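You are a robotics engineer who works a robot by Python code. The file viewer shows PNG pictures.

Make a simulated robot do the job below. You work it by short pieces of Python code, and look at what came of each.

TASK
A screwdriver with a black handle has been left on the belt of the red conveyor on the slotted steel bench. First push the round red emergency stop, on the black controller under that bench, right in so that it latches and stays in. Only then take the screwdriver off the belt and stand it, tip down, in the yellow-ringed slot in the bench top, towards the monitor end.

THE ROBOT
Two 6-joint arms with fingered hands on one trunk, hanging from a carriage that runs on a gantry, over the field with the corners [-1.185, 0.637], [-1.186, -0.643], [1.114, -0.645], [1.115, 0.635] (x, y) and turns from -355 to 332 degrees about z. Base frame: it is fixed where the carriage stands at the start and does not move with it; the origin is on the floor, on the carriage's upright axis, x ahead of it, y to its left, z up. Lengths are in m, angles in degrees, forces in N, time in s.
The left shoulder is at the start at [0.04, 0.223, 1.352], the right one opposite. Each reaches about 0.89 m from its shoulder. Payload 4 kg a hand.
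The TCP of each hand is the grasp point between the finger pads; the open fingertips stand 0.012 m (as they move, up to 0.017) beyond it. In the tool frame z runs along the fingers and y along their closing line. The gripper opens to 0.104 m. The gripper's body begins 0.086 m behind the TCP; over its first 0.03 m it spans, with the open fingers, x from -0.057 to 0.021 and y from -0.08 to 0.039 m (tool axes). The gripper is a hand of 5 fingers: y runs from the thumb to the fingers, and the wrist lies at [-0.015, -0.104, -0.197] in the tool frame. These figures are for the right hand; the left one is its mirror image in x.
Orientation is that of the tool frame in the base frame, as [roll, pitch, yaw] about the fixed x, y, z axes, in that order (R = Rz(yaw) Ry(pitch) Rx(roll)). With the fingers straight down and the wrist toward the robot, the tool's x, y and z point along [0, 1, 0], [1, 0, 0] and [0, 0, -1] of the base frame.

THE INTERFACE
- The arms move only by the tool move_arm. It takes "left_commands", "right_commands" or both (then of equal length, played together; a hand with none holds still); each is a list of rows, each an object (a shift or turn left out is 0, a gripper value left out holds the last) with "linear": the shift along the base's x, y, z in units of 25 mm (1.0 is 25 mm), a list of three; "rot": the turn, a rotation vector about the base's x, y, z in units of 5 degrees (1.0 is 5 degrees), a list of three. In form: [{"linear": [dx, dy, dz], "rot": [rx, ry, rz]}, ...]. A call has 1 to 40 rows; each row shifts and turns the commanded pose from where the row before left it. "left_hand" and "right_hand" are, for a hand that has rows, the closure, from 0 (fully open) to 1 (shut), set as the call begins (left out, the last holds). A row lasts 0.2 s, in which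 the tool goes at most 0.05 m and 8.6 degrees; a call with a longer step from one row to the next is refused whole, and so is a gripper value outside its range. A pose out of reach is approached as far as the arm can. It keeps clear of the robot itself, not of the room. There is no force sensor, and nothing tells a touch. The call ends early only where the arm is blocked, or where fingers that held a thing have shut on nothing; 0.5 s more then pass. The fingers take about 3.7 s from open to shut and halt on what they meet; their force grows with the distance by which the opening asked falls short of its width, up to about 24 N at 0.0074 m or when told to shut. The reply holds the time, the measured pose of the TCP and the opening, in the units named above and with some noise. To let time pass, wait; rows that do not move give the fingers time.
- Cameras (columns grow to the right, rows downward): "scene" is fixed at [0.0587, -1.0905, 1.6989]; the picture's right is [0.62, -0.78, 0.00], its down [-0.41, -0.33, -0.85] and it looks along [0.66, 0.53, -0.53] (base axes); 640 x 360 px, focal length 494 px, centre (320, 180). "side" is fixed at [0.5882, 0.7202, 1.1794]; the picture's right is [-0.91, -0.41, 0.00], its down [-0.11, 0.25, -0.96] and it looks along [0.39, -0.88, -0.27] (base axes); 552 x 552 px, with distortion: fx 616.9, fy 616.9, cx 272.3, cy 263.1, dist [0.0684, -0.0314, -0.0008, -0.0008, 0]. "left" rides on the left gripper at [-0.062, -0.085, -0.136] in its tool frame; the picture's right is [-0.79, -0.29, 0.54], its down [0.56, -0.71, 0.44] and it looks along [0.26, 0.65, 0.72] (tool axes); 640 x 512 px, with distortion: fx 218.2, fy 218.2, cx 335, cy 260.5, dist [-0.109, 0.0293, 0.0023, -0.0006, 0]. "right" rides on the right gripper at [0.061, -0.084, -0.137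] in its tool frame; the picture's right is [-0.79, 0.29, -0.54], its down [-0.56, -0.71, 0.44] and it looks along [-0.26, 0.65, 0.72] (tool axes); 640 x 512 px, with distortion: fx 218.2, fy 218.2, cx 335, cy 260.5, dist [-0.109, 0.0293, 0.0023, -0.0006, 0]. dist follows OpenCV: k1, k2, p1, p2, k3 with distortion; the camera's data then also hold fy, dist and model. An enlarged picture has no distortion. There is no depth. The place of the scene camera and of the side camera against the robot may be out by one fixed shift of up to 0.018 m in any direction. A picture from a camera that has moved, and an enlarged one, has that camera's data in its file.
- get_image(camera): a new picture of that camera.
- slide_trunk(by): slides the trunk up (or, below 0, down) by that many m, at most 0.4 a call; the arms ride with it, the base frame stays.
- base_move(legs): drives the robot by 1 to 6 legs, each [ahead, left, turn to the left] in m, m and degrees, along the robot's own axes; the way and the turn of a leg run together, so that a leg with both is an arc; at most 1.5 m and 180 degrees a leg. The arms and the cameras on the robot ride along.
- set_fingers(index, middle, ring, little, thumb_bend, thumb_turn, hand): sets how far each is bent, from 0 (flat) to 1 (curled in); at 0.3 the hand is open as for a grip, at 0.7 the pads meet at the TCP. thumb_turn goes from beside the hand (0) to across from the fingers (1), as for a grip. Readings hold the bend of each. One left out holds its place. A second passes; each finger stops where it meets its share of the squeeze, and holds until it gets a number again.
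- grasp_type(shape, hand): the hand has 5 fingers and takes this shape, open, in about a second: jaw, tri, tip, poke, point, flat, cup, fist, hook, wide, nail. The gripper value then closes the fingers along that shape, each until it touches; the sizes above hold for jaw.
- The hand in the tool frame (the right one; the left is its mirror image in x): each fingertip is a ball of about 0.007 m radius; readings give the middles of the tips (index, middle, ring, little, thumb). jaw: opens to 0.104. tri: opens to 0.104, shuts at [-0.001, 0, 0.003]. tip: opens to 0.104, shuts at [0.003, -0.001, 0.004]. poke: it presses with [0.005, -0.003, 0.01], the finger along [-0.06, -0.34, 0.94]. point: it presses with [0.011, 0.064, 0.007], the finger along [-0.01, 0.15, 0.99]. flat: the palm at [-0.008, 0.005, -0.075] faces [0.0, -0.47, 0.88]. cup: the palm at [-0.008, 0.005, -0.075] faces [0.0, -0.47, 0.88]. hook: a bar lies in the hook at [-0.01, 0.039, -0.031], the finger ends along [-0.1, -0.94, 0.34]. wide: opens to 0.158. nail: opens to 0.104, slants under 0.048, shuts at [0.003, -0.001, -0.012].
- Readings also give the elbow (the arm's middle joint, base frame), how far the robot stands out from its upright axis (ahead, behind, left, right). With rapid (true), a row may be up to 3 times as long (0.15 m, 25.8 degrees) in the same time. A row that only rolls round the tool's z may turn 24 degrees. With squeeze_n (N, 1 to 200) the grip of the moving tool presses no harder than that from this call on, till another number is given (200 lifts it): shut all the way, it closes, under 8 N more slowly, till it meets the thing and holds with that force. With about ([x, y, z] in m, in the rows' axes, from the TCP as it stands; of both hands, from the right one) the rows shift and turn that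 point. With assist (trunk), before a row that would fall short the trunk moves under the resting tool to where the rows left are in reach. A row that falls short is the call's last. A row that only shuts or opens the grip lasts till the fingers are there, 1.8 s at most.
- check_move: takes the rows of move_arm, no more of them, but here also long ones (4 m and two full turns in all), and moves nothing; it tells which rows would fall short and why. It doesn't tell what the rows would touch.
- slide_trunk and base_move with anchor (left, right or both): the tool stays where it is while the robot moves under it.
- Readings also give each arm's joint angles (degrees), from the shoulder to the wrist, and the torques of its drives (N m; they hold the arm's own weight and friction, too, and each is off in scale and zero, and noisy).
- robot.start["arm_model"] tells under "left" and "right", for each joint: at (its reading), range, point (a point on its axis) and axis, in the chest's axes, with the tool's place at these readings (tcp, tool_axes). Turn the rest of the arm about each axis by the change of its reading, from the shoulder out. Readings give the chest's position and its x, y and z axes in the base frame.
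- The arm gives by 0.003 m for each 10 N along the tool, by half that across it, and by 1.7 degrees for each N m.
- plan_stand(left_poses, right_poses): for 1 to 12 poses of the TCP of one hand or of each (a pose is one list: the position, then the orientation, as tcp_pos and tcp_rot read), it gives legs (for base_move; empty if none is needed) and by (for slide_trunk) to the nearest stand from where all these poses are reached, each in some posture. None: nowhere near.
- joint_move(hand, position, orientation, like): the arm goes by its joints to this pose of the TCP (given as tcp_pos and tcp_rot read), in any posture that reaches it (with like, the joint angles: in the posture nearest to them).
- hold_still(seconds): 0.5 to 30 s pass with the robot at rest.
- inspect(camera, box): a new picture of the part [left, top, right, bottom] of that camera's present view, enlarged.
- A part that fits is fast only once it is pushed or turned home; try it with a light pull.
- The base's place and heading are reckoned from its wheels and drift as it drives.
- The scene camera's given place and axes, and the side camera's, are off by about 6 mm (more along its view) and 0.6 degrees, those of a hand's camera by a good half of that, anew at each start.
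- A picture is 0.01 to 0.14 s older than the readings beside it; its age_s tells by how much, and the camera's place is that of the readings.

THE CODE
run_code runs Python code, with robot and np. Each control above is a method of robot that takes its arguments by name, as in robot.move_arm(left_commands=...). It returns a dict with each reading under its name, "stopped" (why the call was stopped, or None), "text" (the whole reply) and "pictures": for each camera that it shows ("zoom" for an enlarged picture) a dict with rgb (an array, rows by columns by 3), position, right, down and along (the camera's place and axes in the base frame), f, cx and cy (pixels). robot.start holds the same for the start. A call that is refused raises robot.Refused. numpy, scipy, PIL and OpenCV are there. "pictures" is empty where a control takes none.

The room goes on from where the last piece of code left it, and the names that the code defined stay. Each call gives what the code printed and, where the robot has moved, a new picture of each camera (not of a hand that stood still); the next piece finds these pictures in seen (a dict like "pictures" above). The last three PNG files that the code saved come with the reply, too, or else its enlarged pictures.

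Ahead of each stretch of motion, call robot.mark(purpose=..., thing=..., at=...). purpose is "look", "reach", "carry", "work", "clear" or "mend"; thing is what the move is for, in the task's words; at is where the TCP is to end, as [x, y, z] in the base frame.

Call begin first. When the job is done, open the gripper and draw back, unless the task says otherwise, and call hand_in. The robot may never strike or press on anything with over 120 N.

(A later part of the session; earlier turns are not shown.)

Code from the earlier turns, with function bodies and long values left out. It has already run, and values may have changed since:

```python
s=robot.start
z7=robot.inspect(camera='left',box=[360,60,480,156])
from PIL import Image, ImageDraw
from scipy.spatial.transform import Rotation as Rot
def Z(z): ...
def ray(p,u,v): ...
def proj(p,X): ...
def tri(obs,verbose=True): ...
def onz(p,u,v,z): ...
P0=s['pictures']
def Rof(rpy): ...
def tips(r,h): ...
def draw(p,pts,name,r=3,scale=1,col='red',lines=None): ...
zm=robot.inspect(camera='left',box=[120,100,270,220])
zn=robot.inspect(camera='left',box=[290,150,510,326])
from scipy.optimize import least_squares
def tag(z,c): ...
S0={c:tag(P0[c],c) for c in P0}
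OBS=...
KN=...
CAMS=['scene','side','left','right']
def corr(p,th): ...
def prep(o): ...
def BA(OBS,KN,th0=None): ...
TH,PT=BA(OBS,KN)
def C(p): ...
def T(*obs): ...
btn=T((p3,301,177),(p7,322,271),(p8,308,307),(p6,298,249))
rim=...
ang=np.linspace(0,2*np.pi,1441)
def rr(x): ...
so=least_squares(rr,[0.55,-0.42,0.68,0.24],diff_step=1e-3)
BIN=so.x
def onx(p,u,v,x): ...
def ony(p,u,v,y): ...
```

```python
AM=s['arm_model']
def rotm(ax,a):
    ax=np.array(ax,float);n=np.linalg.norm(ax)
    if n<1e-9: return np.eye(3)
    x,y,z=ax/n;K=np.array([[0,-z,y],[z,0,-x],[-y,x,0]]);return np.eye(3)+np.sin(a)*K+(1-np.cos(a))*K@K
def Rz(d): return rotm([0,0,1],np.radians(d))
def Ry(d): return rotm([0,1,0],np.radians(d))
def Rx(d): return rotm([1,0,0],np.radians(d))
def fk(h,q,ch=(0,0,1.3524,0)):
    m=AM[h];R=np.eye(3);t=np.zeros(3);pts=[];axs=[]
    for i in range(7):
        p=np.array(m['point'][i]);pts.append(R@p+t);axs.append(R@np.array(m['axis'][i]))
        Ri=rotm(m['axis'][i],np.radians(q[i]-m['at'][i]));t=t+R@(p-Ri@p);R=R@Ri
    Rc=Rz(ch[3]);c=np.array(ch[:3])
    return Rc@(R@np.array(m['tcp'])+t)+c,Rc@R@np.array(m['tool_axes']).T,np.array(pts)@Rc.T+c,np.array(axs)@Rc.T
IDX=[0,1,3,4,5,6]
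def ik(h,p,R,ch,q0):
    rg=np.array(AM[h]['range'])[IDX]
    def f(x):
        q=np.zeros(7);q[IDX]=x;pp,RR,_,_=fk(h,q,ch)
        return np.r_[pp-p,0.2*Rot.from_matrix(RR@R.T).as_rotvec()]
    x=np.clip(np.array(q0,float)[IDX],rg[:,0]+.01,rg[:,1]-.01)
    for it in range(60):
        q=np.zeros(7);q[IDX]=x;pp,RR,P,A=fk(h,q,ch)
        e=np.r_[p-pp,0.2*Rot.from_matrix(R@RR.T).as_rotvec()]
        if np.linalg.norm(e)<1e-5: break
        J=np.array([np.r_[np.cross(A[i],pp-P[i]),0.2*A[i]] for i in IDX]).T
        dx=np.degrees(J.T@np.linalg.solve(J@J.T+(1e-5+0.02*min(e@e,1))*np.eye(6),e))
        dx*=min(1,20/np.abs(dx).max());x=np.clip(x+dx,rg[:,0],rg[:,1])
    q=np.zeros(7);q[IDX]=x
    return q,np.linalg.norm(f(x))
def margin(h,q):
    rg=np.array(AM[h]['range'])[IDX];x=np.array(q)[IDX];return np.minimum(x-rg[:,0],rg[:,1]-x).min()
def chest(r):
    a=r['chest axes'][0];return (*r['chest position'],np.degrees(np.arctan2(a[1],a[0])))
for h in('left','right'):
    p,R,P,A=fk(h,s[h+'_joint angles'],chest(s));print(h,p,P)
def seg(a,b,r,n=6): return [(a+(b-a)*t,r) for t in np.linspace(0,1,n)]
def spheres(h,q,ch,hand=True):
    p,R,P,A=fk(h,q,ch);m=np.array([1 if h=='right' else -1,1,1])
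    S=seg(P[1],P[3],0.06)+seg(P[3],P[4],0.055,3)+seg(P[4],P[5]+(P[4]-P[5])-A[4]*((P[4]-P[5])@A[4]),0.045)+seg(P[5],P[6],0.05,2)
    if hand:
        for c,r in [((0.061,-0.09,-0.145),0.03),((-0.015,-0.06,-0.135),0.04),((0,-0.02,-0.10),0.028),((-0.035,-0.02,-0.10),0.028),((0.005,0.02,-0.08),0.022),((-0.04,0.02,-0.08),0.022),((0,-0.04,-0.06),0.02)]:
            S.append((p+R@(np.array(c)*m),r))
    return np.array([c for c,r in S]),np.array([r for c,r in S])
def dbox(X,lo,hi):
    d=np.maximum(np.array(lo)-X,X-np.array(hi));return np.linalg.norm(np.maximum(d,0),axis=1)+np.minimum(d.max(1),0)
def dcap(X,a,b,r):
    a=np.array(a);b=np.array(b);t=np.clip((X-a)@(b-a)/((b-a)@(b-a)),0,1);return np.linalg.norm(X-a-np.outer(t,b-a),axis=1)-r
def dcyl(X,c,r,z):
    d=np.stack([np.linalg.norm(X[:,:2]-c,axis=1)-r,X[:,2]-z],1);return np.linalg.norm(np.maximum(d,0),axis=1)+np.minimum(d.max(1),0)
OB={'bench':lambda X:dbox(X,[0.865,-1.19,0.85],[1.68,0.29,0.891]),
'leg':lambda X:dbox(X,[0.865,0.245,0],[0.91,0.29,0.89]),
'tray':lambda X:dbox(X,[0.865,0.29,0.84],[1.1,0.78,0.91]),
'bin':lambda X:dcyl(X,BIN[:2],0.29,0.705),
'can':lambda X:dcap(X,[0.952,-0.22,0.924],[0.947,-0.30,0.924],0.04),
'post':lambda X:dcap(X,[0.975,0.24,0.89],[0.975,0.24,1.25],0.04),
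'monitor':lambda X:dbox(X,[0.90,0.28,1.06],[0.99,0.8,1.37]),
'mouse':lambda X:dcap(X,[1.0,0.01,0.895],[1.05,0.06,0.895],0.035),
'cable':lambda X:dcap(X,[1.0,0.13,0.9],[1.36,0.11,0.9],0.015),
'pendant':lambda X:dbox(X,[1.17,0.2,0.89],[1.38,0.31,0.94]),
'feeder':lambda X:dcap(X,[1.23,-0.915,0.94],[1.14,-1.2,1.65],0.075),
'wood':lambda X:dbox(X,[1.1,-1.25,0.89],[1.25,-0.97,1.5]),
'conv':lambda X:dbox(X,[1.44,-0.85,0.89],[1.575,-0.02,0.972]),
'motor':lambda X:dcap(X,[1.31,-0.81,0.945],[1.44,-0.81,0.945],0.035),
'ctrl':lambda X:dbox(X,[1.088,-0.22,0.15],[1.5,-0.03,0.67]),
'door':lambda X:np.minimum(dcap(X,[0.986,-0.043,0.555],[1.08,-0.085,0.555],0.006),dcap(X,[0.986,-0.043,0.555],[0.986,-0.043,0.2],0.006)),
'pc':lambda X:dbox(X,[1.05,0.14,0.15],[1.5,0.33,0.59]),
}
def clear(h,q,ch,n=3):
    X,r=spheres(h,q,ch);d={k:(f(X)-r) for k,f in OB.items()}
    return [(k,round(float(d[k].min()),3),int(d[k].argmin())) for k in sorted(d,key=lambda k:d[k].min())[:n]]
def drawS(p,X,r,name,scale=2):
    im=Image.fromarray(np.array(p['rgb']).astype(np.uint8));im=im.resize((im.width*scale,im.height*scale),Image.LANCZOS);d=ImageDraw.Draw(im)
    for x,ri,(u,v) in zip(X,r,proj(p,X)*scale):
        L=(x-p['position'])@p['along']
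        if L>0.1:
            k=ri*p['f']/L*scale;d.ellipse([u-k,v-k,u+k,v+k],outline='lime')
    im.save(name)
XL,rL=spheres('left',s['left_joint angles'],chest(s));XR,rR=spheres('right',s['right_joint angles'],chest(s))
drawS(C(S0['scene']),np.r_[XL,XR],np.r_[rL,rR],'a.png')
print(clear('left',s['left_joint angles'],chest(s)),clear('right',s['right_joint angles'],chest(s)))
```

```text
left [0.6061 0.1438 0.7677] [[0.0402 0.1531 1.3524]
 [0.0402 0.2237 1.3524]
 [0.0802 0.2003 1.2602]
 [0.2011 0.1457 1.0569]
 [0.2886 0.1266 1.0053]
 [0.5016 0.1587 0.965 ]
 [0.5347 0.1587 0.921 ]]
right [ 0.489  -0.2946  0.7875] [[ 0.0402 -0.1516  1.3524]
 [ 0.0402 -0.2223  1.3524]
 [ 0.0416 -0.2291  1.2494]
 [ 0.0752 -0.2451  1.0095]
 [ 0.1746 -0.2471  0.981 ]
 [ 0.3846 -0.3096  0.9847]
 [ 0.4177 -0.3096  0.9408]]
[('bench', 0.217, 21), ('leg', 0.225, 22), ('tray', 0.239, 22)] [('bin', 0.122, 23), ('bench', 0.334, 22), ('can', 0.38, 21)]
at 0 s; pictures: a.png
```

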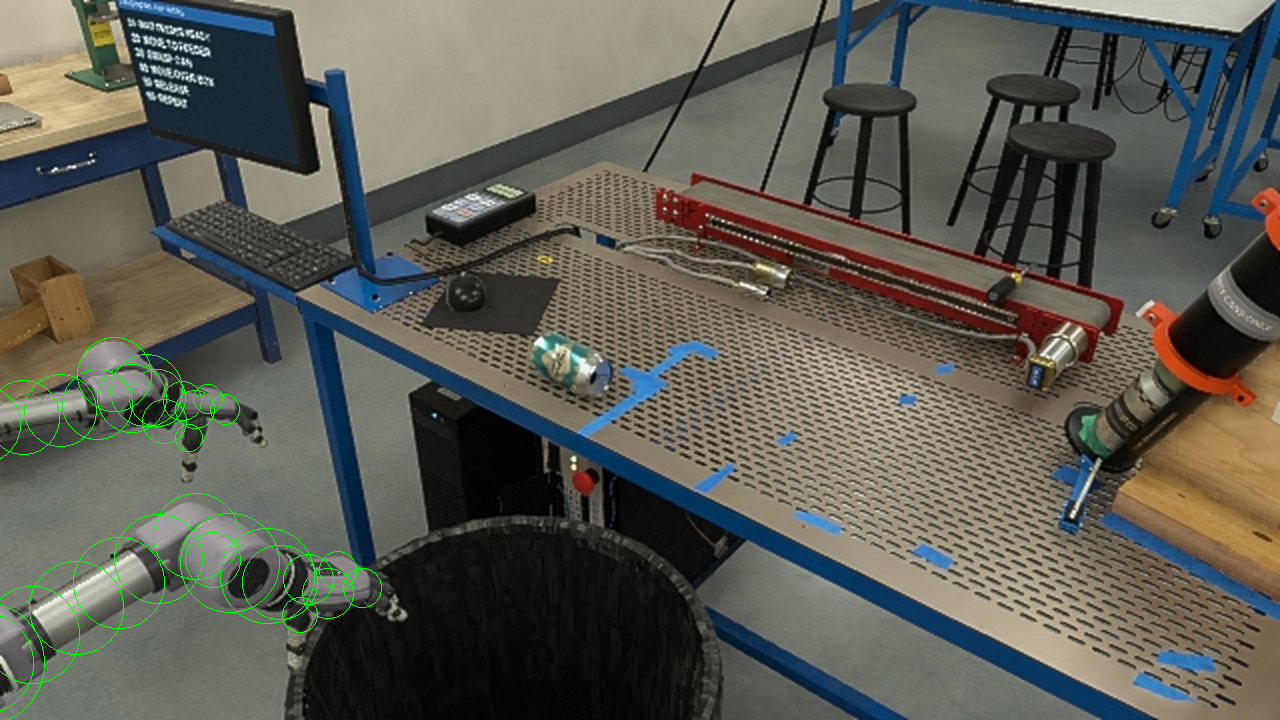

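```python
import itertools,time
R0=np.array([[0,1,0],[0,0,1],[1,0,0.]]).T
POKE=np.array([-0.005,-0.003,0.01]);FD=np.array([0.06,-0.34,0.94]);FD/=np.linalg.norm(FD)
def Rpress(roll,tilt): return Rx(roll)@R0@Rx(-tilt)
print(Rpress(0,20)@FD)
out=[];t0=time.time()
seeds=[[20,10,0,60,0,40,100],[20,10,0,60,0,40,-100],[20,10,0,60,90,-40,0],[20,10,0,60,-90,-40,0],[20,10,0,60,140,-40,0],[20,10,0,60,-140,-40,0]]
for roll,tilt in [(120,10),(135,10)]:
  R=Rpress(roll,tilt);p=btn+[0.012,0,0]-R@POKE
  for hd in(0,-20,-40):
    for bx,by,bz in itertools.product((0.3,0.4,0.5),(-0.2,-0.1,0.0),(1.1,1.2)):
      ch=(bx,by,bz,hd)
      for sd in seeds[1::2]:
        q,e=ik('left',p,R,ch,sd)
        if e<1e-3:
            q2,e2=ik('left',p+[-0.25,0.1,0.05],R,ch,q)
            out.append((roll,tilt,ch,np.round(q),round(margin('left',q)),clear('left',q,ch,2),np.round(q2),round(e2,3)))
print(time.time()-t0,len(out))
seenk=set()
for o in sorted(out,key=lambda o:-min(o[4]/300,o[5][0][1])):
    k=(o[0],o[2],tuple(o[3]))
    if k in seenk: continue
    seenk.add(k)
    if len(seenk)<40: print(o)
```

```text
0.3, -0.2, 1.1, -20), array([ 28.,   9.,   0.,  33., -96.,  22., -32.]), 31, [('door', 0.053, 17), ('ctrl', 0.057, 23)], array([ -23.,   28.,    0.,  103., -128.,   22.,   26.]), np.float64(0.0))
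(135, 10, (0.4, -0.2, 1.1, -20), array([   8.,   10.,    0.,   65., -121.,   24.,   -2.]), 33, [('door', 0.053, 17), ('ctrl', 0.057, 23)], array([ -39.,   28.,    0.,  114., -139.,   15.,   35.]), np.float64(0.0))
(135, 10, (0.4, -0.1, 1.1, -20), array([  14.,   -0.,    0.,   59., -136.,   21.,    5.]), 23, [('door', 0.053, 17), ('ctrl', 0.057, 23)], array([ -32.,    3.,    0.,  113., -146.,   27.,   18.]), np.float64(0.0))
(135, 10, (0.5, -0.2, 1.1, -20), array([  -8.,    8.,    0.,   85., -131.,   24.,    9.]), 31, [('door', 0.053, 17), ('ctrl', 0.057, 23)], array([-55.,   6.,   0., 114., -90.,  12., -38.]), np.float64(0.0))
(135, 10, (0.5, -0.2, 1.2, -20), array([ -2.,  -0.,   0.,  56., -76.,  15., -58.]), 23, [('door', 0.053, 17), ('bin', 0.057, 12)], array([-46.,  -2.,   0.,  94., -59.,  18., -78.]), np.float64(0.0))
(135, 10, (0.5, -0.1, 1.1, -20), array([  -2.,   -4.,    0.,   80., -148.,   24.,   14.]), 16, [('door', 0.053, 17), ('ctrl', 0.057, 23)], array([ -50.,  -14.,    0.,  113., -116.,   21.,  -30.]), np.float64(0.0))
(135, 10, (0.3, -0.2, 1.1, -40), array([  5.,  29.,   0.,  56., -88.,  14., -12.]), 52, [('door', 0.053, 17), ('ctrl', 0.057, 23)], array([-48.,  37.,   0., 106., -73., -13., -14.]), np.float64(0.0))
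(135, 10, (0.3, -0.2, 1.1, -40), array([  5.,  29.,   0.,  56., -87.,  14., -12.]), 52, [('door', 0.053, 17), ('ctrl', 0.057, 23)], array([-48.,  37.,   0., 106., -73., -13., -14.]), np.float64(0.0))
(135, 10, (0.3, -0.1, 1.1, -40), array([  15.,   21.,    0.,   51., -114.,   14.,    7.]), 44, [('door', 0.053, 17), ('ctrl', 0.057, 23)], array([ -33.,   37.,    0.,  122., -164.,   32.,   98.]), np.float64(0.09))
(135, 10, (0.3, 0.0, 1.1, -40), array([  27.,   12.,    0.,   38., -125.,    9.,    9.]), 35, [('door', 0.053, 17), ('ctrl', 0.057, 23)], array([ -21.,   15.,    0.,  115., -164.,   35.,   71.]), np.float64(0.065))
(135, 10, (0.4, -0.2, 1.1, -40), array([ -11.,   33.,    0.,   80., -133.,   12.,   43.]), 31, [('door', 0.053, 17), ('ctrl', 0.057, 23)], array([-59.,  28.,   0., 112., -95., -15.,  -1.]), np.float64(0.0))
(135, 10, (0.5, 0.0, 1.2, -40), array([   3.,    0.,    0.,   53., -137.,   -3.,   14.]), 23, [('door', 0.053, 17), ('ctrl', 0.057, 23)], array([ -41.,  -12.,    0.,   97., -164.,   -3.,   36.]), np.float64(0.023))
(135, 10, (0.3, -0.1, 1.1, -20), array([ 38.,  -2.,   0.,  17., -79.,  13., -56.]), 15, [('door', 0.053, 17), ('ctrl', 0.057, 23)], array([ -16.,   10.,    0.,  104., -146.,   32.,   27.]), np.float64(0.0))
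(135, 10, (0.4, -0.2, 1.2, -40), array([ -3.,  14.,   0.,  55., -33.,   8., -78.]), 37, [('bin', 0.047, 13), ('door', 0.053, 17)], array([ -47.,    4.,    0.,  104.,    4.,    3., -124.]), np.float64(0.023))
(135, 10, (0.4, -0.2, 1.1, 0), array([  23.,   -9.,    0.,   43., -120.,   28.,  -27.]), 14, [('bin', 0.05, 8), ('door', 0.053, 17)], array([ -24.,    5.,    0.,  106., -125.,   40.,   -8.]), np.float64(0.0))
(135, 10, (0.4, 0.0, 1.1, -20), array([  24.,   -9.,    0.,   43., -147.,   13.,    9.]), 14, [('door', 0.053, 17), ('ctrl', 0.057, 23)], array([ -29.,  -19.,    0.,  107., -152.,   28.,    3.]), np.float64(0.0))
(135, 10, (0.5, -0.2, 1.1, 0), array([   3.,  -10.,    0.,   70., -132.,   34.,  -17.]), 13, [('bin', 0.043, 8), ('door', 0.053, 17)], array([ -41.,    4.,    0.,  113., -116.,   35.,  -21.]), np.float64(0.0))
(135, 10, (0.4, -0.2, 1.2, -20), array([ 17.,   2.,   0.,  32., -61.,  18., -72.]), 25, [('bin', 0.041, 12), ('door', 0.053, 17)], array([-33.,   7.,   0.,  88., -74.,  15., -52.]), np.float64(0.0))
(135, 10, (0.5, -0.2, 1.2, 0), array([ 11., -12.,   0.,  37., -88.,  22., -67.]), 11, [('bin', 0.04, 12), ('door', 0.053, 17)], array([-35.,  -2.,   0.,  90., -94.,  31., -53.]), np.float64(0.0))
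(135, 10, (0.5, -0.1, 1.2, -20), array([  5., -12.,   0.,  47., -64.,   8., -79.]), 11, [('bin', 0.046, 13), ('door', 0.053, 17)], array([-42., -17.,   0.,  90., -75.,  17., -76.]), np.float64(0.0))
(135, 10, (0.3, -0.2, 1.2, -40), array([ 21.,  17.,   0.,  19., -31.,  22., -83.]), 17, [('bin', 0.032, 12), ('door', 0.053, 17)], array([-37.,  15.,   0.,  94., -12.,   1., -96.]), np.float64(0.026))
(135, 10, (0.4, -0.1, 1.2, -40), array([   7.,    4.,    0.,   52.,  -18.,    0., -101.]), 27, [('bin', 0.032, 14), ('door', 0.053, 17)], array([ -38.,   -9.,    0.,  100.,  -16.,   -2., -116.]), np.float64(0.004))
(135, 10, (0.4, -0.1, 1.2, -20), array([  29.,   -9.,    0.,   17.,  -31.,   13., -108.]), 14, [('bin', 0.03, 13), ('door', 0.053, 17)], array([-28.,  -6.,   0.,  86., -97.,  14., -42.]), np.float64(0.0))
(135, 10, (0.4, -0.1, 1.1, -40), array([  -1.,   22.,    0.,   79., -155.,   20.,   52.]), 9, [('door', 0.053, 17), ('ctrl', 0.057, 23)], array([ -46.,   24.,    0.,  132., -164.,   31.,   93.]), np.float64(0.13))
(120, 10, (0.4, -0.2, 1.1, 0), array([ 24.,  -9.,   0.,  35., -91.,  32., -45.]), 14, [('door', 0.029, 17), ('bin', 0.048, 8)], array([ -24.,    5.,    0.,   99., -101.,   40.,  -20.]), np.float64(0.0))
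(120, 10, (0.5, -0.2, 1.1, 0), array([   4.,   -9.,    0.,   63., -105.,   36.,  -31.]), 14, [('door', 0.029, 17), ('bin', 0.046, 8)], array([-40.,   4.,   0., 106., -92.,  39., -33.]), np.float64(0.0))
(120, 10, (0.5, -0.2, 1.2, 0), array([ 15., -11.,   0.,  27., -68.,  34., -75.]), 12, [('door', 0.029, 17), ('bin', 0.048, 11)], array([-33.,  -0.,   0.,  84., -77.,  41., -58.]), np.float64(0.0))
(120, 10, (0.3, -0.2, 1.1, -20), array([ 30.,   7.,   0.,  25., -66.,  30., -53.]), 23, [('door', 0.029, 17), ('bin', 0.055, 8)], array([-25.,  21.,   0.,  95., -79.,  20., -20.]), np.float64(0.0))
(120, 10, (0.4, -0.2, 1.1, -20), array([  8.,   7.,   0.,  58., -83.,  25., -31.]), 30, [('door', 0.029, 17), ('ctrl', 0.057, 23)], array([-40.,  14.,   0., 105., -70.,  18., -37.]), np.float64(0.0))
(120, 10, (0.4, -0.2, 1.2, -20), array([ 22.,   2.,   0.,  20., -44.,  34., -80.]), 18, [('door', 0.029, 17), ('bin', 0.049, 12)], array([-32.,   6.,   0.,  84., -51.,  26., -65.]), np.float64(0.0))
(120, 10, (0.4, -0.1, 1.1, -20), array([ 14.,  -3.,   0.,  51., -87.,  19., -36.]), 20, [('door', 0.029, 17), ('ctrl', 0.057, 23)], array([ -34.,   -1.,    0.,  104., -100.,   22.,  -21.]), np.float64(0.0))
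(120, 10, (0.4, 0.0, 1.1, -20), array([ 24., -14.,   0.,  36., -66.,  12., -65.]), 9, [('door', 0.029, 17), ('ctrl', 0.057, 23)], array([ -29.,  -18.,    0.,   99., -114.,   24.,  -24.]), np.float64(0.0))
(120, 10, (0.5, -0.2, 1.1, -20), array([ -9.,   5.,   0.,  77., -88.,  22., -27.]), 28, [('door', 0.029, 17), ('ctrl', 0.057, 23)], array([-54.,   3.,   0., 110., -59.,  23., -60.]), np.float64(0.0))
(120, 10, (0.5, -0.2, 1.2, -20), array([ -0.,  -0.,   0.,  50., -53.,  27., -70.]), 23, [('door', 0.029, 17), ('ctrl', 0.057, 23)], array([-44.,   0.,   0.,  89., -46.,  30., -79.]), np.float64(0.0))
(120, 10, (0.5, -0.2, 1.2, -20), array([ -0.,  -0.,   0.,  51., -53.,  27., -70.]), 23, [('door', 0.029, 17), ('ctrl', 0.057, 23)], array([-44.,   0.,   0.,  89., -46.,  30., -79.]), np.float64(0.0))
(120, 10, (0.5, -0.1, 1.1, -20), array([  -3.,   -7.,    0.,   71., -100.,   19.,  -26.]), 16, [('door', 0.029, 17), ('ctrl', 0.057, 23)], array([-49., -15.,   0., 108., -85.,  27., -50.]), np.float64(0.0))
(120, 10, (0.5, -0.1, 1.2, -20), array([  6., -10.,   0.,  43., -48.,  22., -84.]), 13, [('door', 0.029, 17), ('ctrl', 0.057, 23)], array([-40., -14.,   0.,  86., -60.,  29., -78.]), np.float64(0.0))
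(120, 10, (0.3, -0.2, 1.1, -40), array([  5.,  25.,   0.,  53., -44.,  19., -47.]), 48, [('door', 0.029, 17), ('ctrl', 0.057, 23)], array([ -48.,   25.,    0.,  116.,   22.,    1., -113.]), np.float64(0.054))
(120, 10, (0.3, -0.1, 1.1, -40), array([ 14.,  16.,   0.,  47., -54.,  15., -47.]), 39, [('door', 0.029, 17), ('ctrl', 0.057, 23)], array([-35.,  14.,   0., 104., -52.,  -1., -48.]), np.float64(0.0))
at 0 s; pictures: none, as the robot has not moved
```

```python
out=[];t0=time.time()
def Rpress(roll,tilt,pitch=0): return Ry(pitch)@Rx(roll)@R0@Rx(-tilt)
for roll,tilt,pitch in [(90,0,0),(90,5,10),(105,5,5),(120,8,0),(135,10,-5),(120,10,8)]:
  R=Rpress(roll,tilt,pitch);p=btn+[0.012,0,0]-R@POKE;o2=[]
  for hd in(10,0,-10,-20):
    for bx,by,bz in itertools.product((0.3,0.4,0.5),(-0.3,-0.2,-0.1),(1.0,1.1,1.2)):
        ch=(bx,by,bz,hd)
        q,e=ik('left',p,R,ch,[20,10,0,60,100,-50,0])
        if e>1e-3: q,e=ik('left',p,R,ch,[20,10,0,60,-100,-50,0])
        if e<1e-3 and q[5]<-20:
            o2.append((ch,np.round(q),round(margin('left',q)),clear('left',q,ch,3)))
  print(roll,tilt,pitch,'finger',R@FD,len(o2))
  for o in sorted(o2,key=lambda o:-min(o[2]/300,dict((a,b) for a,b,c in o[3]).get('bin',.1)))[:4]: print('   ',o)
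print(time.time()-t0)
```

```text
90 0 0 finger [0.9387 0.3395 0.0599] 21
    ((0.4, -0.2, 1.1, -20), array([  8.,  11.,   0.,  66., 136., -27., 142.]), 28, [('door', 0.044, 17), ('ctrl', 0.065, 23), ('bin', 0.088, 16)])
    ((0.5, -0.2, 1.1, -20), array([ -9.,   9.,   0.,  85., 136., -22., 141.]), 28, [('door', 0.044, 17), ('ctrl', 0.065, 23), ('bin', 0.088, 16)])
    ((0.4, -0.1, 1.1, -20), array([ 15.,   1.,   0.,  57., 136., -25., 132.]), 24, [('door', 0.044, 17), ('ctrl', 0.065, 23), ('bin', 0.088, 16)])
    ((0.4, -0.2, 1.1, -10), array([ 16.,   2.,   0.,  57., 120., -32., 147.]), 25, [('door', 0.044, 17), ('ctrl', 0.065, 23), ('bin', 0.079, 8)])
90 5 10 finger [ 0.9605  0.2564 -0.1085] 24
    ((0.4, -0.3, 1.0, -20), array([  -4.,   25.,    0.,  100.,   80.,  -22., -138.]), 34, [('door', 0.037, 17), ('ctrl', 0.059, 23), ('bin', 0.075, 12)])
    ((0.3, -0.1, 1.0, -20), array([  26.,   -1.,    0.,   69.,   61.,  -25., -146.]), 22, [('door', 0.037, 17), ('ctrl', 0.059, 23), ('bin', 0.077, 12)])
    ((0.3, -0.2, 1.0, -20), array([  20.,   11.,    0.,   76.,   72.,  -28., -145.]), 27, [('door', 0.037, 17), ('ctrl', 0.059, 23), ('bin', 0.07, 11)])
    ((0.4, -0.2, 1.0, -20), array([   2.,    7.,    0.,   99.,   57.,  -28., -133.]), 30, [('door', 0.037, 17), ('ctrl', 0.059, 23), ('bin', 0.067, 12)])
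105 5 5 finger [0.9719 0.2322 0.0397] 18
    ((0.4, -0.3, 1.2, -20), array([ 18.,  18.,   0.,  35., 131., -41., 136.]), 33, [('door', 0.031, 17), ('bench', 0.049, 11), ('ctrl', 0.06, 23)])
    ((0.5, -0.3, 1.2, -20), array([ -5.,  18.,   0.,  67., 130., -31., 142.]), 30, [('door', 0.031, 17), ('ctrl', 0.06, 23), ('bench', 0.062, 11)])
    ((0.5, -0.2, 1.2, -20), array([ -2.,   7.,   0.,  68., 115., -25., 147.]), 25, [('door', 0.031, 17), ('ctrl', 0.06, 23), ('bench', 0.067, 12)])
    ((0.5, -0.3, 1.2, 0), array([ 12.,   2.,   0.,  53., 100., -42., 149.]), 23, [('door', 0.031, 17), ('ctrl', 0.06, 23), ('bench', 0.064, 12)])
120 8 0 finger [0.9768 0.1481 0.1547] 20
    ((0.4, -0.3, 1.2, -20), array([ 13.,  17.,   0.,  49., 111., -31., 142.]), 30, [('door', 0.031, 17), ('bench', 0.048, 12), ('ctrl', 0.059, 23)])
    ((0.4, -0.2, 1.2, -20), array([ 17.,   7.,   0.,  48., 101., -24., 144.]), 28, [('door', 0.031, 17), ('bench', 0.049, 12), ('ctrl', 0.059, 23)])
    ((0.5, -0.3, 1.2, 0), array([  9.,  -0.,   0.,  60.,  83., -38., 150.]), 22, [('door', 0.031, 17), ('bench', 0.056, 12), ('ctrl', 0.059, 23)])
    ((0.5, -0.3, 1.2, -20), array([ -7.,  16.,   0.,  75., 104., -23., 151.]), 21, [('door', 0.031, 17), ('bench', 0.054, 12), ('ctrl', 0.059, 23)])
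135 10 -5 finger [0.9654 0.0788 0.2486] 17
    ((0.4, -0.3, 1.2, -10), array([ 21.,   5.,   0.,  44.,  83., -27., 141.]), 28, [('bench', 0.043, 12), ('door', 0.045, 17), ('ctrl', 0.06, 23)])
    ((0.4, -0.3, 1.2, -20), array([ 10.,  13.,   0.,  58.,  83., -22., 153.]), 19, [('door', 0.045, 17), ('bench', 0.052, 12), ('ctrl', 0.06, 23)])
    ((0.5, -0.3, 1.2, 0), array([  7.,  -4.,   0.,  64.,  64., -32., 150.]), 19, [('door', 0.045, 17), ('bin', 0.049, 11), ('bench', 0.055, 12)])
    ((0.5, -0.3, 1.2, -10), array([ -0.,   3.,   0.,  73.,  66., -26., 158.]), 14, [('door', 0.045, 17), ('bin', 0.05, 11), ('bench', 0.059, 13)])
120 10 8 finger [ 0.993   0.1184 -0.0006] 10
    ((0.4, -0.3, 1.2, -10), array([ 24.,   8.,   0.,  43.,  82., -38., 162.]), 10, [('bench', 0.022, 12), ('door', 0.04, 17), ('ctrl', 0.053, 23)])
    ((0.5, -0.3, 1.2, 10), array([ 18.,  -9.,   0.,  52.,  62., -46., 163.]), 9, [('bench', 0.027, 12), ('door', 0.04, 17), ('ctrl', 0.053, 23)])
    ((0.3, -0.2, 1.1, -10), array([ 54.,   0.,   0.,   9.,  82., -32., 156.]), 7, [('bench', 0.015, 12), ('door', 0.04, 17), ('ctrl', 0.053, 23)])
    ((0.5, -0.2, 1.2, 10), array([ 19., -18.,   0.,  46.,  56., -38., 161.]), 5, [('bench', 0.022, 12), ('door', 0.04, 17), ('ctrl', 0.053, 23)])
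18.77169680595398
at 0 s; pictures: none, as the robot has not moved
```

```python
he=PT['hend'];tp=PT['tip'];SL=PT['slot'];ax=(tp-he)/np.linalg.norm(tp-he);print(ax,np.linalg.norm(tp-he))
def Rpick(a,ax=ax):
    x=ax;y=np.cross([0,0,-1.],x);y/=np.linalg.norm(y);z=np.cross(x,y)
    return np.stack([x,y,z],1)@Ry(a)
def Rplace(a,yaw):
    return Rz(yaw)@np.array([[0,0,-1],[0,1,0],[1,0,0.]]).T@Ry(a)
a=18;print(Rpick(a),Rpick(a).T@ax,Rplace(a,0))
pp=he+0.035*ax;pl_=SL+[0,0,0.075]
seeds=[[20,10,0,60,0,-40,0],[20,10,0,60,90,-50,0],[20,10,0,60,-90,50,120],[20,10,0,60,0,50,90],[20,10,0,60,90,50,0]]
out=[];t0=time.time()
for hd in(0,-20,-40,-60):
  for bx,by,bz in itertools.product((0.6,0.7,0.8),(-0.55,-0.45,-0.35),(1.35,1.45,1.55)):
    ch=(bx,by,bz,hd)
    q,e=ik('left',pp,Rpick(a),ch,[30,0,0,60,20,-50,60])
    if e>1e-3: q,e=ik('left',pp,Rpick(a),ch,[30,0,0,60,20,-50,-60])
    if e>1e-3: continue
    for yaw in(-30,0,30):
        q2,e2=ik('left',pl_,Rplace(a,yaw),ch,[20,30,0,60,110,-50,0])
        if e2<1e-3: out.append((ch,yaw,np.round(q),np.round(q2),round(min(margin('left',q),margin('left',q2))),clear('left',q2,ch,2)))
print(time.time()-t0,len(out))
for o in sorted(out,key=lambda o:-min(o[4],abs(o[3][5])))[:25]: print(o)
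```

```text
[ 0.9951 -0.0034 -0.0989] 0.19764700617826778
[[ 0.9769 -0.0034  0.2135]
 [-0.0034 -1.     -0.0007]
 [ 0.2135  0.     -0.9769]] [0.9511 0.     0.309 ] [[-0.309   0.      0.9511]
 [ 0.      1.      0.    ]
 [-0.9511  0.     -0.309 ]]
5.213587999343872 27
((0.8, -0.55, 1.55, -40), 0, array([ 21.,   9.,   0.,  69.,  34., -60., -65.]), array([-41.,  32.,   0.,  51., 107.,  54.,  66.]), 25, [('cable', 0.037, 22), ('bench', 0.039, 22)])
((0.8, -0.45, 1.55, -40), 0, array([ 35.,  -0.,   0.,  48.,  26., -52., -65.]), array([-45.,  30.,   0.,  74., 116.,  64.,  48.]), 21, [('cable', 0.037, 22), ('bench', 0.039, 22)])
((0.7, -0.45, 1.55, -60), 0, array([ 32.,  26.,   0.,  42.,  51., -48., -68.]), array([-45.,  30.,   0.,  53., 128.,  61.,  63.]), 21, [('cable', 0.037, 22), ('bench', 0.039, 22)])
((0.8, -0.45, 1.55, -40), 30, array([ 35.,  -0.,   0.,  48.,  26., -52., -65.]), array([-36.,  33.,   0.,  75., 145.,  84.,  36.]), 19, [('bench', 0.039, 22), ('mouse', 0.057, 22)])
((0.8, -0.55, 1.55, -40), 30, array([ 21.,   9.,   0.,  69.,  34., -60., -65.]), array([-36.,  37.,   0.,  60., 148.,  70.,  44.]), 16, [('bench', 0.039, 22), ('mouse', 0.057, 22)])
((0.8, -0.45, 1.55, -60), 0, array([ 11.,  22.,   0.,  75.,  37., -52., -45.]), array([-52.,  22.,   0.,  61., 121.,  67.,  66.]), 14, [('cable', 0.037, 22), ('bench', 0.039, 22)])
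((0.8, -0.35, 1.55, -60), 0, array([ 28.,  13.,   0.,  54.,  29., -48., -49.]), array([-52.,  19.,   0.,  79., 123.,  77.,  51.]), 14, [('cable', 0.037, 22), ('bench', 0.039, 22)])
((0.8, -0.55, 1.55, -20), 0, array([ 46., -10.,   0.,  27.,  28., -50., -82.]), array([-27.,  36.,   0.,  62., 102.,  44.,  47.]), 13, [('cable', 0.037, 22), ('bench', 0.039, 22)])
((0.8, -0.55, 1.55, -20), 30, array([ 46., -10.,   0.,  27.,  28., -50., -82.]), array([-18.,  34.,   0.,  64., 132.,  66.,  25.]), 13, [('bench', 0.039, 22), ('mouse', 0.057, 22)])
((0.8, -0.55, 1.45, -20), 0, array([ 37., -13.,   0.,  60.,  19., -72., -71.]), array([-49.,  55.,   0.,  90., 130.,  59.,  38.]), 10, [('cable', 0.037, 22), ('bench', 0.039, 22)])
((0.8, -0.55, 1.45, -20), 30, array([ 37., -13.,   0.,  60.,  19., -72., -71.]), array([-34.,  50.,   0.,  91., 151.,  81.,  22.]), 10, [('bench', 0.039, 22), ('mouse', 0.057, 22)])
((0.7, -0.45, 1.45, -40), 0, array([ 58.,   6.,   0.,  22.,  33., -53., -72.]), array([-56.,  54.,   0.,  92., 143.,  73.,  42.]), 10, [('cable', 0.037, 22), ('bench', 0.039, 22)])
((0.7, -0.55, 1.45, -40), 0, array([ 38.,  15.,   0.,  57.,  39., -68., -66.]), array([-57.,  54.,   0.,  75., 139.,  60.,  55.]), 9, [('cable', 0.037, 22), ('bench', 0.039, 22)])
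((0.8, -0.35, 1.45, -40), 0, array([ 47.,  -8.,   0.,  42.,  16., -56., -55.]), array([-58.,  37.,   0., 111., 128.,  84.,  29.]), 8, [('cable', 0.037, 22), ('bench', 0.039, 22)])
((0.8, -0.55, 1.55, -60), 30, array([ -5.,  34.,   0.,  88.,  48., -46., -42.]), array([-44.,  30.,   0.,  43., 156.,  62.,  61.]), 8, [('bench', 0.039, 22), ('mouse', 0.057, 22)])
((0.8, -0.35, 1.55, -60), 30, array([ 28.,  13.,   0.,  54.,  29., -48., -49.]), array([-44.,  27.,   0.,  79., 156.,  95.,  48.]), 8, [('bench', 0.039, 22), ('mouse', 0.057, 22)])
((0.7, -0.55, 1.35, -20), 0, array([ 67.,  -7.,   0.,  23.,  28., -66., -74.]), array([-59.,  86.,   0.,  97., 157.,  68.,  46.]), 7, [('cable', 0.037, 22), ('bench', 0.039, 22)])
((0.8, -0.35, 1.45, -40), 30, array([ 47.,  -8.,   0.,  42.,  16., -56., -55.]), array([-43.,  37.,   0., 108., 148., 109.,  25.]), 6, [('bench', 0.039, 22), ('mouse', 0.057, 22)])
((0.8, -0.45, 1.55, -60), 30, array([ 11.,  22.,   0.,  75.,  37., -52., -45.]), array([-48.,  30.,   0.,  66., 159.,  81.,  55.]), 5, [('bench', 0.039, 22), ('mouse', 0.057, 22)])
((0.8, -0.45, 1.45, -20), 0, array([ 53., -19.,   0.,  28.,  17., -54., -68.]), array([-46.,  47.,   0., 103., 129.,  66.,  23.]), 4, [('cable', 0.037, 22), ('bench', 0.039, 22)])
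((0.8, -0.45, 1.45, -20), 30, array([ 53., -19.,   0.,  28.,  17., -54., -68.]), array([-30.,  38.,   0., 102., 140.,  91.,  10.]), 4, [('bench', 0.039, 22), ('mouse', 0.057, 22)])
((0.8, -0.45, 1.45, -40), 30, array([ 32.,  -1.,   0.,  71.,  21., -70., -56.]), array([-52.,  49.,   0.,  99., 162.,  99.,  40.]), 2, [('bench', 0.039, 22), ('mouse', 0.057, 22)])
((0.8, -0.45, 1.35, -20), 30, array([ 50., -22.,   0.,  52.,  11., -74., -61.]), array([-39.,  60.,   0., 119., 159., 107.,  16.]), 1, [('bench', 0.039, 22), ('mouse', 0.057, 22)])
((0.8, -0.45, 1.45, -40), 0, array([ 32.,  -1.,   0.,  71.,  21., -70., -56.]), array([-65.,  45.,   0., 100., 133.,  79.,  46.]), 1, [('cable', 0.037, 22), ('bench', 0.039, 22)])
((0.7, -0.35, 1.45, -60), 0, array([ 44.,  21.,   0.,  43.,  36., -56., -56.]), array([-65.,  44.,   0.,  98., 148.,  87.,  50.]), 1, [('cable', 0.037, 22), ('bench', 0.039, 22)])
at 0 s; pictures: none, as the robot has not moved
```

```python
t0=time.time()
def Rf(roll,dy,dz):
    # finger direction = +x leaned by dy (to +y) and dz (up), roll about the finger
    A=Rot.align_vectors([[1,0,0]],[R0@FD])[0].as_matrix()@R0
    return Rz(dy)@Ry(-dz)@Rx(roll)@A
for roll,dy,dz in [(90,12,-8),(110,8,-5),(120,6,-3),(130,4,0),(70,10,-12),(55,8,-14)]:
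  R=Rf(roll,dy,dz);p=btn+[0.012,0,0]-R@POKE;o2=[]
  for hd in(10,0,-10,-20):
    for bx,by,bz in itertools.product((0.35,0.4,0.45,0.5),(-0.35,-0.3,-0.25,-0.2),(1.12,1.17)):
        ch=(bx,by,bz,hd)
        q,e=ik('left',p,R,ch,[10,5,0,60,-80,40,-40])
        if e>1e-3: continue
        q2,e2=ik('left',np.array([0.80,-0.11,0.64]),R,ch,q)
        if e2<1e-3 and min(q[5],q2[5])>20:
            c=clear('left',q,ch,3);c2=clear('left',q2,ch,1)
            o2.append((min(min(margin('left',q),margin('left',q2))/350,min(q[5],q2[5])/600,dict((a,b) for a,b,c in c).get('bin',.1),c2[0][1]),ch,np.round(q),np.round(q2),c,c2))
  print(roll,dy,dz,'finger',R@FD,len(o2))
  for o in sorted(o2,key=lambda o:-o[0])[:3]: print('   ',o)
print(time.time()-t0)
```

```text
90 12 -8 finger [ 0.9686  0.2059 -0.1392] 67
    (0.012, (0.45, -0.35, 1.12, 10), array([ 35.,  -2.,   0.,   7., -67.,  61., -44.]), array([-21.,  14.,   0.,  84., -65.,  58., -19.]), [('bin', 0.026, 8), ('door', 0.031, 17), ('ctrl', 0.057, 23)], [('bin', 0.012, 21)])
    (0.012, (0.45, -0.3, 1.12, 10), array([ 30.,  -6.,   0.,  15., -69.,  56., -42.]), array([-23.,   8.,   0.,  86., -72.,  57., -18.]), [('bin', 0.028, 8), ('door', 0.031, 17), ('ctrl', 0.057, 23)], [('bin', 0.012, 21)])
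    (0.012, (0.45, -0.25, 1.12, 10), array([ 29., -11.,   0.,  15., -69.,  52., -44.]), array([-24.,   1.,   0.,  88., -80.,  56., -18.]), [('door', 0.031, 17), ('bin', 0.041, 8), ('ctrl', 0.057, 23)], [('bin', 0.012, 21)])
110 8 -5 finger [ 0.9865  0.1386 -0.0872] 91
    (0.005, (0.45, -0.35, 1.12, 10), array([ 27.,  -0.,   0.,  31., -94.,  52., -29.]), array([-22.,  19.,   0.,  92., -84.,  54., -13.]), [('bin', 0.022, 8), ('door', 0.031, 17), ('ctrl', 0.052, 23)], [('bin', 0.005, 22)])
    (0.005, (0.45, -0.3, 1.12, 10), array([ 25.,  -5.,   0.,  33., -97.,  48., -28.]), array([-23.,  12.,   0.,  95., -93.,  54., -11.]), [('door', 0.031, 17), ('bin', 0.033, 8), ('ctrl', 0.052, 23)], [('bin', 0.005, 22)])
    (0.005, (0.45, -0.25, 1.12, 10), array([  24.,   -9.,    0.,   33., -100.,   45.,  -28.]), array([ -24.,    4.,    0.,   97., -102.,   55.,  -10.]), [('door', 0.031, 17), ('bin', 0.046, 8), ('ctrl', 0.052, 23)], [('bin', 0.005, 22)])
120 6 -3 finger [ 0.9932  0.1044 -0.0523] 85
    (-0.0, (0.4, -0.3, 1.12, 10), array([ 43.,  -6.,   0.,   5., -94.,  41., -45.]), array([ -14.,   10.,    0.,   94., -107.,   56.,   -6.]), [('door', 0.043, 17), ('ctrl', 0.05, 23), ('bin', 0.062, 11)], [('bin', -0.0, 22)])
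    (-0.0, (0.45, -0.35, 1.12, 10), array([  25.,   -0.,    0.,   38., -106.,   50.,  -26.]), array([-22.,  20.,   0.,  96., -95.,  52., -11.]), [('bin', 0.023, 8), ('door', 0.043, 17), ('ctrl', 0.05, 23)], [('bin', -0.0, 22)])
    (-0.0, (0.45, -0.35, 1.17, 10), array([ 36.,  -2.,   0.,   6., -89.,  46., -52.]), array([-20.,  16.,   0.,  86., -92.,  52., -22.]), [('door', 0.043, 17), ('ctrl', 0.05, 23), ('bin', 0.056, 11)], [('bin', -0.0, 22)])
130 4 0 finger [0.9976 0.0698 0.    ] 77
    (-0.005, (0.4, -0.35, 1.12, 10), array([  38.,   -2.,    0.,   17., -108.,   42.,  -38.]), array([ -14.,   18.,    0.,   95., -109.,   55.,   -8.]), [('bin', 0.047, 8), ('ctrl', 0.05, 23), ('door', 0.057, 17)], [('bin', -0.005, 22)])
    (-0.005, (0.4, -0.3, 1.12, 10), array([  37.,   -6.,    0.,   19., -111.,   39.,  -35.]), array([ -15.,   10.,    0.,   98., -118.,   56.,   -6.]), [('ctrl', 0.05, 23), ('bin', 0.055, 8), ('door', 0.057, 17)], [('bin', -0.005, 22)])
    (-0.005, (0.4, -0.25, 1.12, 10), array([  37.,  -11.,    0.,   16., -112.,   34.,  -36.]), array([ -16.,    2.,    0.,  100., -126.,   57.,   -6.]), [('ctrl', 0.05, 23), ('door', 0.057, 17), ('bin', 0.068, 11)], [('bin', -0.005, 22)])
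70 10 -12 finger [ 0.9633  0.1699 -0.2079] 34
    (0.015, (0.5, -0.3, 1.12, 10), array([ 26.,  -6.,   0.,  12., -56.,  70., -39.]), array([-27.,   6.,   0.,  81., -55.,  68., -21.]), [('bin', 0.02, 8), ('door', 0.027, 16), ('ctrl', 0.058, 23)], [('bin', 0.015, 21)])
    (0.015, (0.5, -0.25, 1.12, 10), array([ 25., -10.,   0.,  13., -56.,  67., -41.]), array([-28.,  -1.,   0.,  82., -61.,  67., -21.]), [('door', 0.027, 16), ('bin', 0.033, 8), ('ctrl', 0.058, 23)], [('bin', 0.015, 21)])
    (0.015, (0.5, -0.3, 1.12, 0), array([ 13.,  -0.,   0.,  34., -50.,  64., -32.]), array([-34.,   9.,   0.,  84., -42.,  63., -29.]), [('bin', 0.015, 8), ('door', 0.027, 16), ('ctrl', 0.058, 23)], [('bin', 0.015, 21)])
55 8 -14 finger [ 0.9609  0.135  -0.2419] 12
    (0.017, (0.5, -0.25, 1.12, -10), array([ 11.,  -1.,   0.,  32., -31.,  70., -35.]), array([-37.,   1.,   0.,  81., -30.,  70., -34.]), [('door', 0.019, 16), ('bin', 0.028, 8), ('ctrl', 0.059, 23)], [('bin', 0.017, 21)])
    (0.017, (0.5, -0.2, 1.12, -10), array([ 12.,  -5.,   0.,  29., -31.,  69., -39.]), array([-36.,  -6.,   0.,  80., -36.,  69., -34.]), [('door', 0.019, 16), ('bin', 0.042, 8), ('ctrl', 0.059, 23)], [('bin', 0.017, 21)])
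    (0.017, (0.45, -0.3, 1.12, -20), array([ 12.,  10.,   0.,  26., -18.,  75., -34.]), array([-39.,  10.,   0.,  81., -11.,  69., -39.]), [('bin', 0.017, 8), ('door', 0.019, 16), ('ctrl', 0.059, 23)], [('bin', 0.017, 21)])
10.820040941238403
at 0 s; pictures: none, as the robot has not moved
```

```python
RP=Rf(120,6,-3)
def bez(P,n):
    from math import comb
    P=np.array(P,float);k=len(P)-1
    return np.array([sum(comb(k,i)*t**i*(1-t)**(k-i)*P[i] for i in range(k+1)) for t in np.linspace(0,1,n)])
pP=btn-RP@POKE
PRE=np.array([0.79,-0.03,0.65])
path=bez([PRE,[0.90,-0.08,0.62],pP+[-0.12,0,0],pP+[-0.04,0,0]],8).tolist()+[pP+[0.02,0,0]]
for chA in[(0.42,-0.22,1.14,-10),(0.42,-0.20,1.14,-15),(0.45,-0.2,1.15,-10)]:
    print(chA);q=[-30,10,0,95,-85,40,-25]
    for p in path:
        q,e=ik('left',np.array(p),RP,chA,q);print(np.array(p),np.round(q),round(e,4),clear('left',q,chA))
chS=chest(s)
qr,e=ik('right',np.array([0.40,-0.29,1.04]),Rof([180,0,90]),chS,s['right_joint angles']);print(qr,e,clear('right',qr,(0.42,-0.22,1.14,-10)))
r=robot.check_move(right_commands=[{'linear':[-0.088/0.025,0.005/0.025,0.254/0.025]}]);print(r['text'])
import inspect as ins
try: print(robot.plan_stand(left_poses=[list(pP)+list(Rot.from_matrix(RP).as_euler('xyz',degrees=True))])['text'])
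except Exception as ex: print(ex)
```

```text
(0.42, -0.22, 1.14, -10)
[ 0.79 -0.03  0.65] [-38.  24.   0. 102. -79.  28. -17.] 0.0 [('bin', 0.075, 22), ('bench', 0.179, 16), ('leg', 0.214, 17)]
[ 0.8327 -0.0539  0.6374] [-29.  20.   0.  96. -88.  32. -11.] 0.0 [('bin', 0.063, 22), ('bench', 0.151, 16), ('leg', 0.198, 17)]
[ 0.8681 -0.0809  0.6256] [-22.  16.   0.  91. -95.  35.  -8.] 0.0 [('bin', 0.052, 22), ('bench', 0.133, 16), ('door', 0.168, 23)]
[ 0.8983 -0.1086  0.615 ] [ -16.   11.    0.   85. -100.   36.   -7.] 0.0 [('bin', 0.042, 22), ('bench', 0.123, 15), ('door', 0.139, 23)]
[ 0.9255 -0.1346  0.606 ] [ -10.    8.    0.   80. -103.   36.   -8.] 0.0 [('bin', 0.037, 22), ('bench', 0.113, 15), ('door', 0.118, 23)]
[ 0.952  -0.1562  0.5991] [  -5.    5.    0.   74. -105.   36.   -9.] 0.0 [('bin', 0.038, 22), ('bench', 0.105, 15), ('door', 0.105, 23)]
[ 0.98   -0.171   0.5946] [   0.    3.    0.   67. -105.   36.  -11.] 0.0 [('bin', 0.048, 22), ('door', 0.097, 23), ('bench', 0.099, 15)]
[ 1.0117 -0.1765  0.593 ] [   6.    3.    0.   60. -104.   35.  -13.] 0.0 [('bin', 0.069, 22), ('door', 0.08, 17), ('bench', 0.095, 15)]
[ 1.0717 -0.1765  0.593 ] [ 18.   3.   0.  45. -98.  35. -21.] 0.0 [('door', 0.039, 17), ('ctrl', 0.042, 23), ('bin', 0.079, 8)]
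(0.42, -0.2, 1.14, -15)
[ 0.79 -0.03  0.65] [-42.  23.   0. 104. -76.  23. -21.] 0.0 [('bin', 0.075, 22), ('bench', 0.179, 16), ('leg', 0.214, 17)]
[ 0.8327 -0.0539  0.6374] [-33.  20.   0.  98. -86.  26. -12.] 0.0 [('bin', 0.063, 22), ('bench', 0.151, 16), ('leg', 0.198, 17)]
[ 0.8681 -0.0809  0.6256] [-25.  16.   0.  93. -94.  29.  -7.] 0.0 [('bin', 0.052, 22), ('bench', 0.133, 16), ('door', 0.168, 23)]
[ 0.8983 -0.1086  0.615 ] [-19.  12.   0.  88. -99.  31.  -6.] 0.0 [('bin', 0.042, 22), ('bench', 0.123, 15), ('door', 0.139, 23)]
[ 0.9255 -0.1346  0.606 ] [ -13.    9.    0.   82. -102.   32.   -6.] 0.0 [('bin', 0.037, 22), ('bench', 0.113, 15), ('door', 0.118, 23)]
[ 0.952  -0.1562  0.5991] [  -8.    6.    0.   76. -104.   32.   -7.] 0.0 [('bin', 0.038, 22), ('bench', 0.105, 15), ('door', 0.105, 23)]
[ 0.98   -0.171   0.5946] [  -2.    5.    0.   70. -104.   32.   -8.] 0.0 [('bin', 0.048, 22), ('door', 0.097, 23), ('bench', 0.099, 15)]
[ 1.0117 -0.1765  0.593 ] [   3.    5.    0.   64. -103.   32.  -10.] 0.0 [('bin', 0.069, 22), ('door', 0.08, 17), ('bench', 0.095, 15)]
[ 1.0717 -0.1765  0.593 ] [ 14.   5.   0.  49. -97.  32. -17.] 0.0 [('door', 0.039, 17), ('ctrl', 0.042, 23), ('bin', 0.092, 8)]
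(0.45, -0.2, 1.15, -10)
[ 0.79 -0.03  0.65] [-41.  19.   0. 102. -81.  29. -22.] 0.0 [('bin', 0.075, 22), ('bench', 0.179, 16), ('leg', 0.214, 17)]
[ 0.8327 -0.0539  0.6374] [-33.  15.   0.  97. -90.  31. -15.] 0.0 [('bin', 0.063, 22), ('bench', 0.151, 16), ('leg', 0.198, 17)]
[ 0.8681 -0.0809  0.6256] [-25.  11.   0.  92. -96.  34. -12.] 0.0 [('bin', 0.052, 22), ('bench', 0.133, 16), ('door', 0.168, 23)]
[ 0.8983 -0.1086  0.615 ] [ -19.    7.    0.   87. -101.   35.  -11.] 0.0 [('bin', 0.042, 22), ('bench', 0.123, 15), ('door', 0.139, 23)]
[ 0.9255 -0.1346  0.606 ] [ -14.    4.    0.   81. -104.   35.  -11.] 0.0 [('bin', 0.037, 22), ('bench', 0.113, 15), ('door', 0.118, 23)]
[ 0.952  -0.1562  0.5991] [  -9.    2.    0.   76. -106.   34.  -12.] 0.0 [('bin', 0.038, 22), ('bench', 0.105, 15), ('door', 0.105, 23)]
[ 0.98   -0.171   0.5946] [  -4.    0.    0.   70. -107.   34.  -13.] 0.0 [('bin', 0.048, 22), ('door', 0.097, 23), ('bench', 0.099, 15)]
[ 1.0117 -0.1765  0.593 ] [   2.    0.    0.   63. -105.   34.  -14.] 0.0 [('bin', 0.069, 22), ('door', 0.08, 17), ('bench', 0.095, 15)]
[ 1.0717 -0.1765  0.593 ] [  13.    1.    0.   49. -100.   33.  -20.] 0.0 [('door', 0.039, 17), ('ctrl', 0.042, 23), ('bin', 0.086, 8)]
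[   0.2331    9.7038    0.      141.0114    7.9931 -103.7133    7.7441] 2.7026180800893083e-07 [('bin', 0.036, 5), ('bench', 0.061, 21), ('can', 0.258, 21)]
every row is in reach
right fingertips at the last pose, as now bent (base frame): [[0.459, -0.28, 1.038], [0.46, -0.301, 1.037], [0.46, -0.322, 1.041], [0.456, -0.346, 1.059], [0.342, -0.291, 1.039]]
legs: [[0.45, -0.225, 0.0]]
by: -0.3
at 0 s; pictures: scene, side
```

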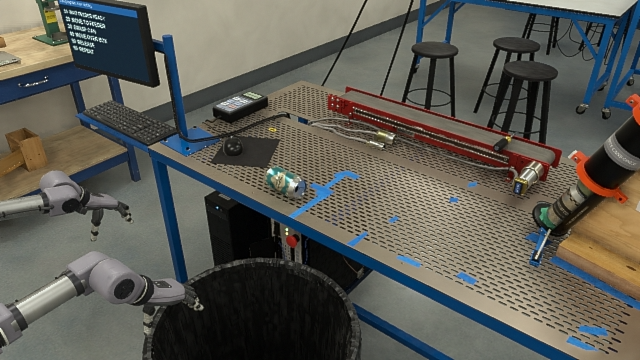

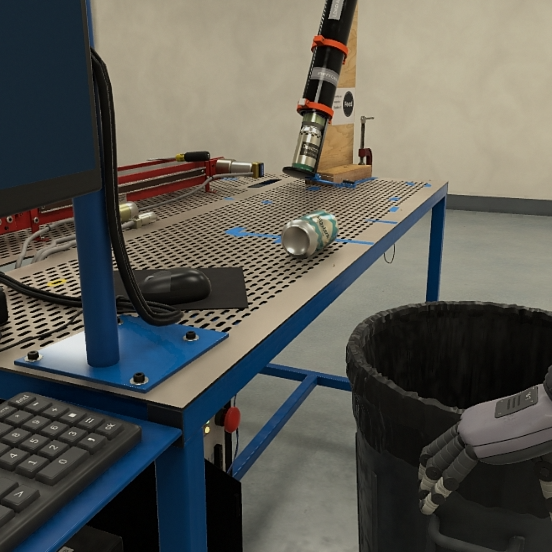

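```python
chA=(0.42,-0.21,1.145,-12)
def detJ(h,q):
    pp,RR,P,A=fk(h,q);J=np.array([np.r_[np.cross(A[i],pp-P[i]),0.2*A[i]] for i in IDX]).T
    return round(np.linalg.det(J)*1e4,2)
for H in([0.75,0.0,0.86],[0.70,0.02,0.84]):
  q=[40,0,0,40,-90,25,-30];print(H)
  for t in np.linspace(0,1,8):
    ch=(chA[0]*t,chA[1]*t,1.3524,chA[3]*t)
    q,e=ik('left',np.array(H),RP,ch,q);print(np.round(q),round(e,4),detJ('left',q),clear('left',q,ch,1))
RT=Rz(-10)@Ry(-12)@Rof([180,0,90])
for P in([0.41,-0.37,1.01],[0.41,-0.42,1.01]):
    qr,e=ik('right',np.array(P),RT,chS,s['right_joint angles']);print(np.round(qr),e,clear('right',qr,chA),clear('right',qr,(*chA[:2],1.3524,chA[3])),fk('right',qr,chA)[0])
q=[-30,10,0,95,-85,40,-25]
for p in path:
    q,e=ik('left',np.array(p),RP,chA,q);print(np.round(q),detJ('left',q))
print(detJ('left',s['left_joint angles']))
```

```text
[0.75, 0.0, 0.86]
[ 56. -11.   0.   2. -77.  29. -54.] 0.1339 -0.13 [('bench', 0.146, 23)]
[  30.   -4.    0.   36. -111.   38.  -15.] 0.0 -1.82 [('bench', 0.141, 23)]
[  15.    1.    0.   60. -116.   43.   -4.] 0.0 -2.51 [('bench', 0.141, 23)]
[   3.    6.    0.   75. -113.   44.    1.] 0.0 -2.45 [('bench', 0.141, 23)]
[  -9.   12.    0.   86. -107.   42.    1.] 0.0 -2.08 [('bench', 0.141, 23)]
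[-21.  18.   0.  94. -98.  36.  -2.] 0.0 -1.63 [('bench', 0.141, 23)]
[-35.  23.   0. 100. -83.  29. -13.] 0.0 -1.26 [('bench', 0.141, 23)]
[-48.  25.   0. 104. -63.  25. -34.] 0.0 -1.1 [('bench', 0.141, 23)]
[0.7, 0.02, 0.84]
[ 39.  -7.   0.  15. -97.  33. -34.] 0.0 -0.82 [('bench', 0.191, 23)]
[  19.   -2.    0.   50. -112.   41.  -12.] 0.0 -2.28 [('bench', 0.191, 23)]
[   6.    3.    0.   67. -112.   43.   -6.] 0.0 -2.52 [('bench', 0.191, 23)]
[  -6.    8.    0.   80. -108.   42.   -4.] 0.0 -2.3 [('bench', 0.191, 23)]
[-17.  14.   0.  89. -99.  39.  -7.] 0.0 -1.92 [('bench', 0.191, 23)]
[-30.  19.   0.  95. -87.  33. -15.] 0.0 -1.57 [('bench', 0.191, 23)]
[-42.  22.   0.  99. -70.  29. -31.] 0.0 -1.36 [('bench', 0.191, 23)]
[-54.  23.   0. 102. -50.  27. -52.] 0.0 -1.3 [('bench', 0.191, 23)]
[-20.  36.   0. 136.   7. -68.  38.] 4.099781439432619e-06 [('bench', 0.095, 21), ('bin', 0.121, 8), ('can', 0.317, 17)] [('bench', 0.211, 21), ('bin', 0.328, 5), ('can', 0.37, 17)] [ 0.7438 -0.6578  0.8026]
[-32.  62.   0. 131.   9. -51.  62.] 0.024278540745428595 [('bench', 0.099, 21), ('bin', 0.123, 23), ('can', 0.349, 17)] [('bench', 0.208, 21), ('bin', 0.33, 23), ('can', 0.397, 17)] [ 0.7391 -0.6868  0.7967]
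[-39.  23.   0. 102. -78.  27. -20.] -1.16
[-30.  19.   0.  96. -87.  30. -12.] -1.39
[-23.  15.   0.  91. -94.  32.  -9.] -1.61
[-17.  11.   0.  85. -99.  34.  -8.] -1.8
[ -11.    8.    0.   80. -102.   34.   -9.] -1.92
[  -6.    5.    0.   74. -104.   34.  -10.] -2.0
[  -0.    3.    0.   67. -104.   34.  -12.] -2.05
[   5.    3.    0.   60. -103.   33.  -14.] -2.07
[ 17.   3.   0.  45. -97.  33. -21.] -1.94
2.08
at 0 s; pictures: none, as the robot has not moved
```

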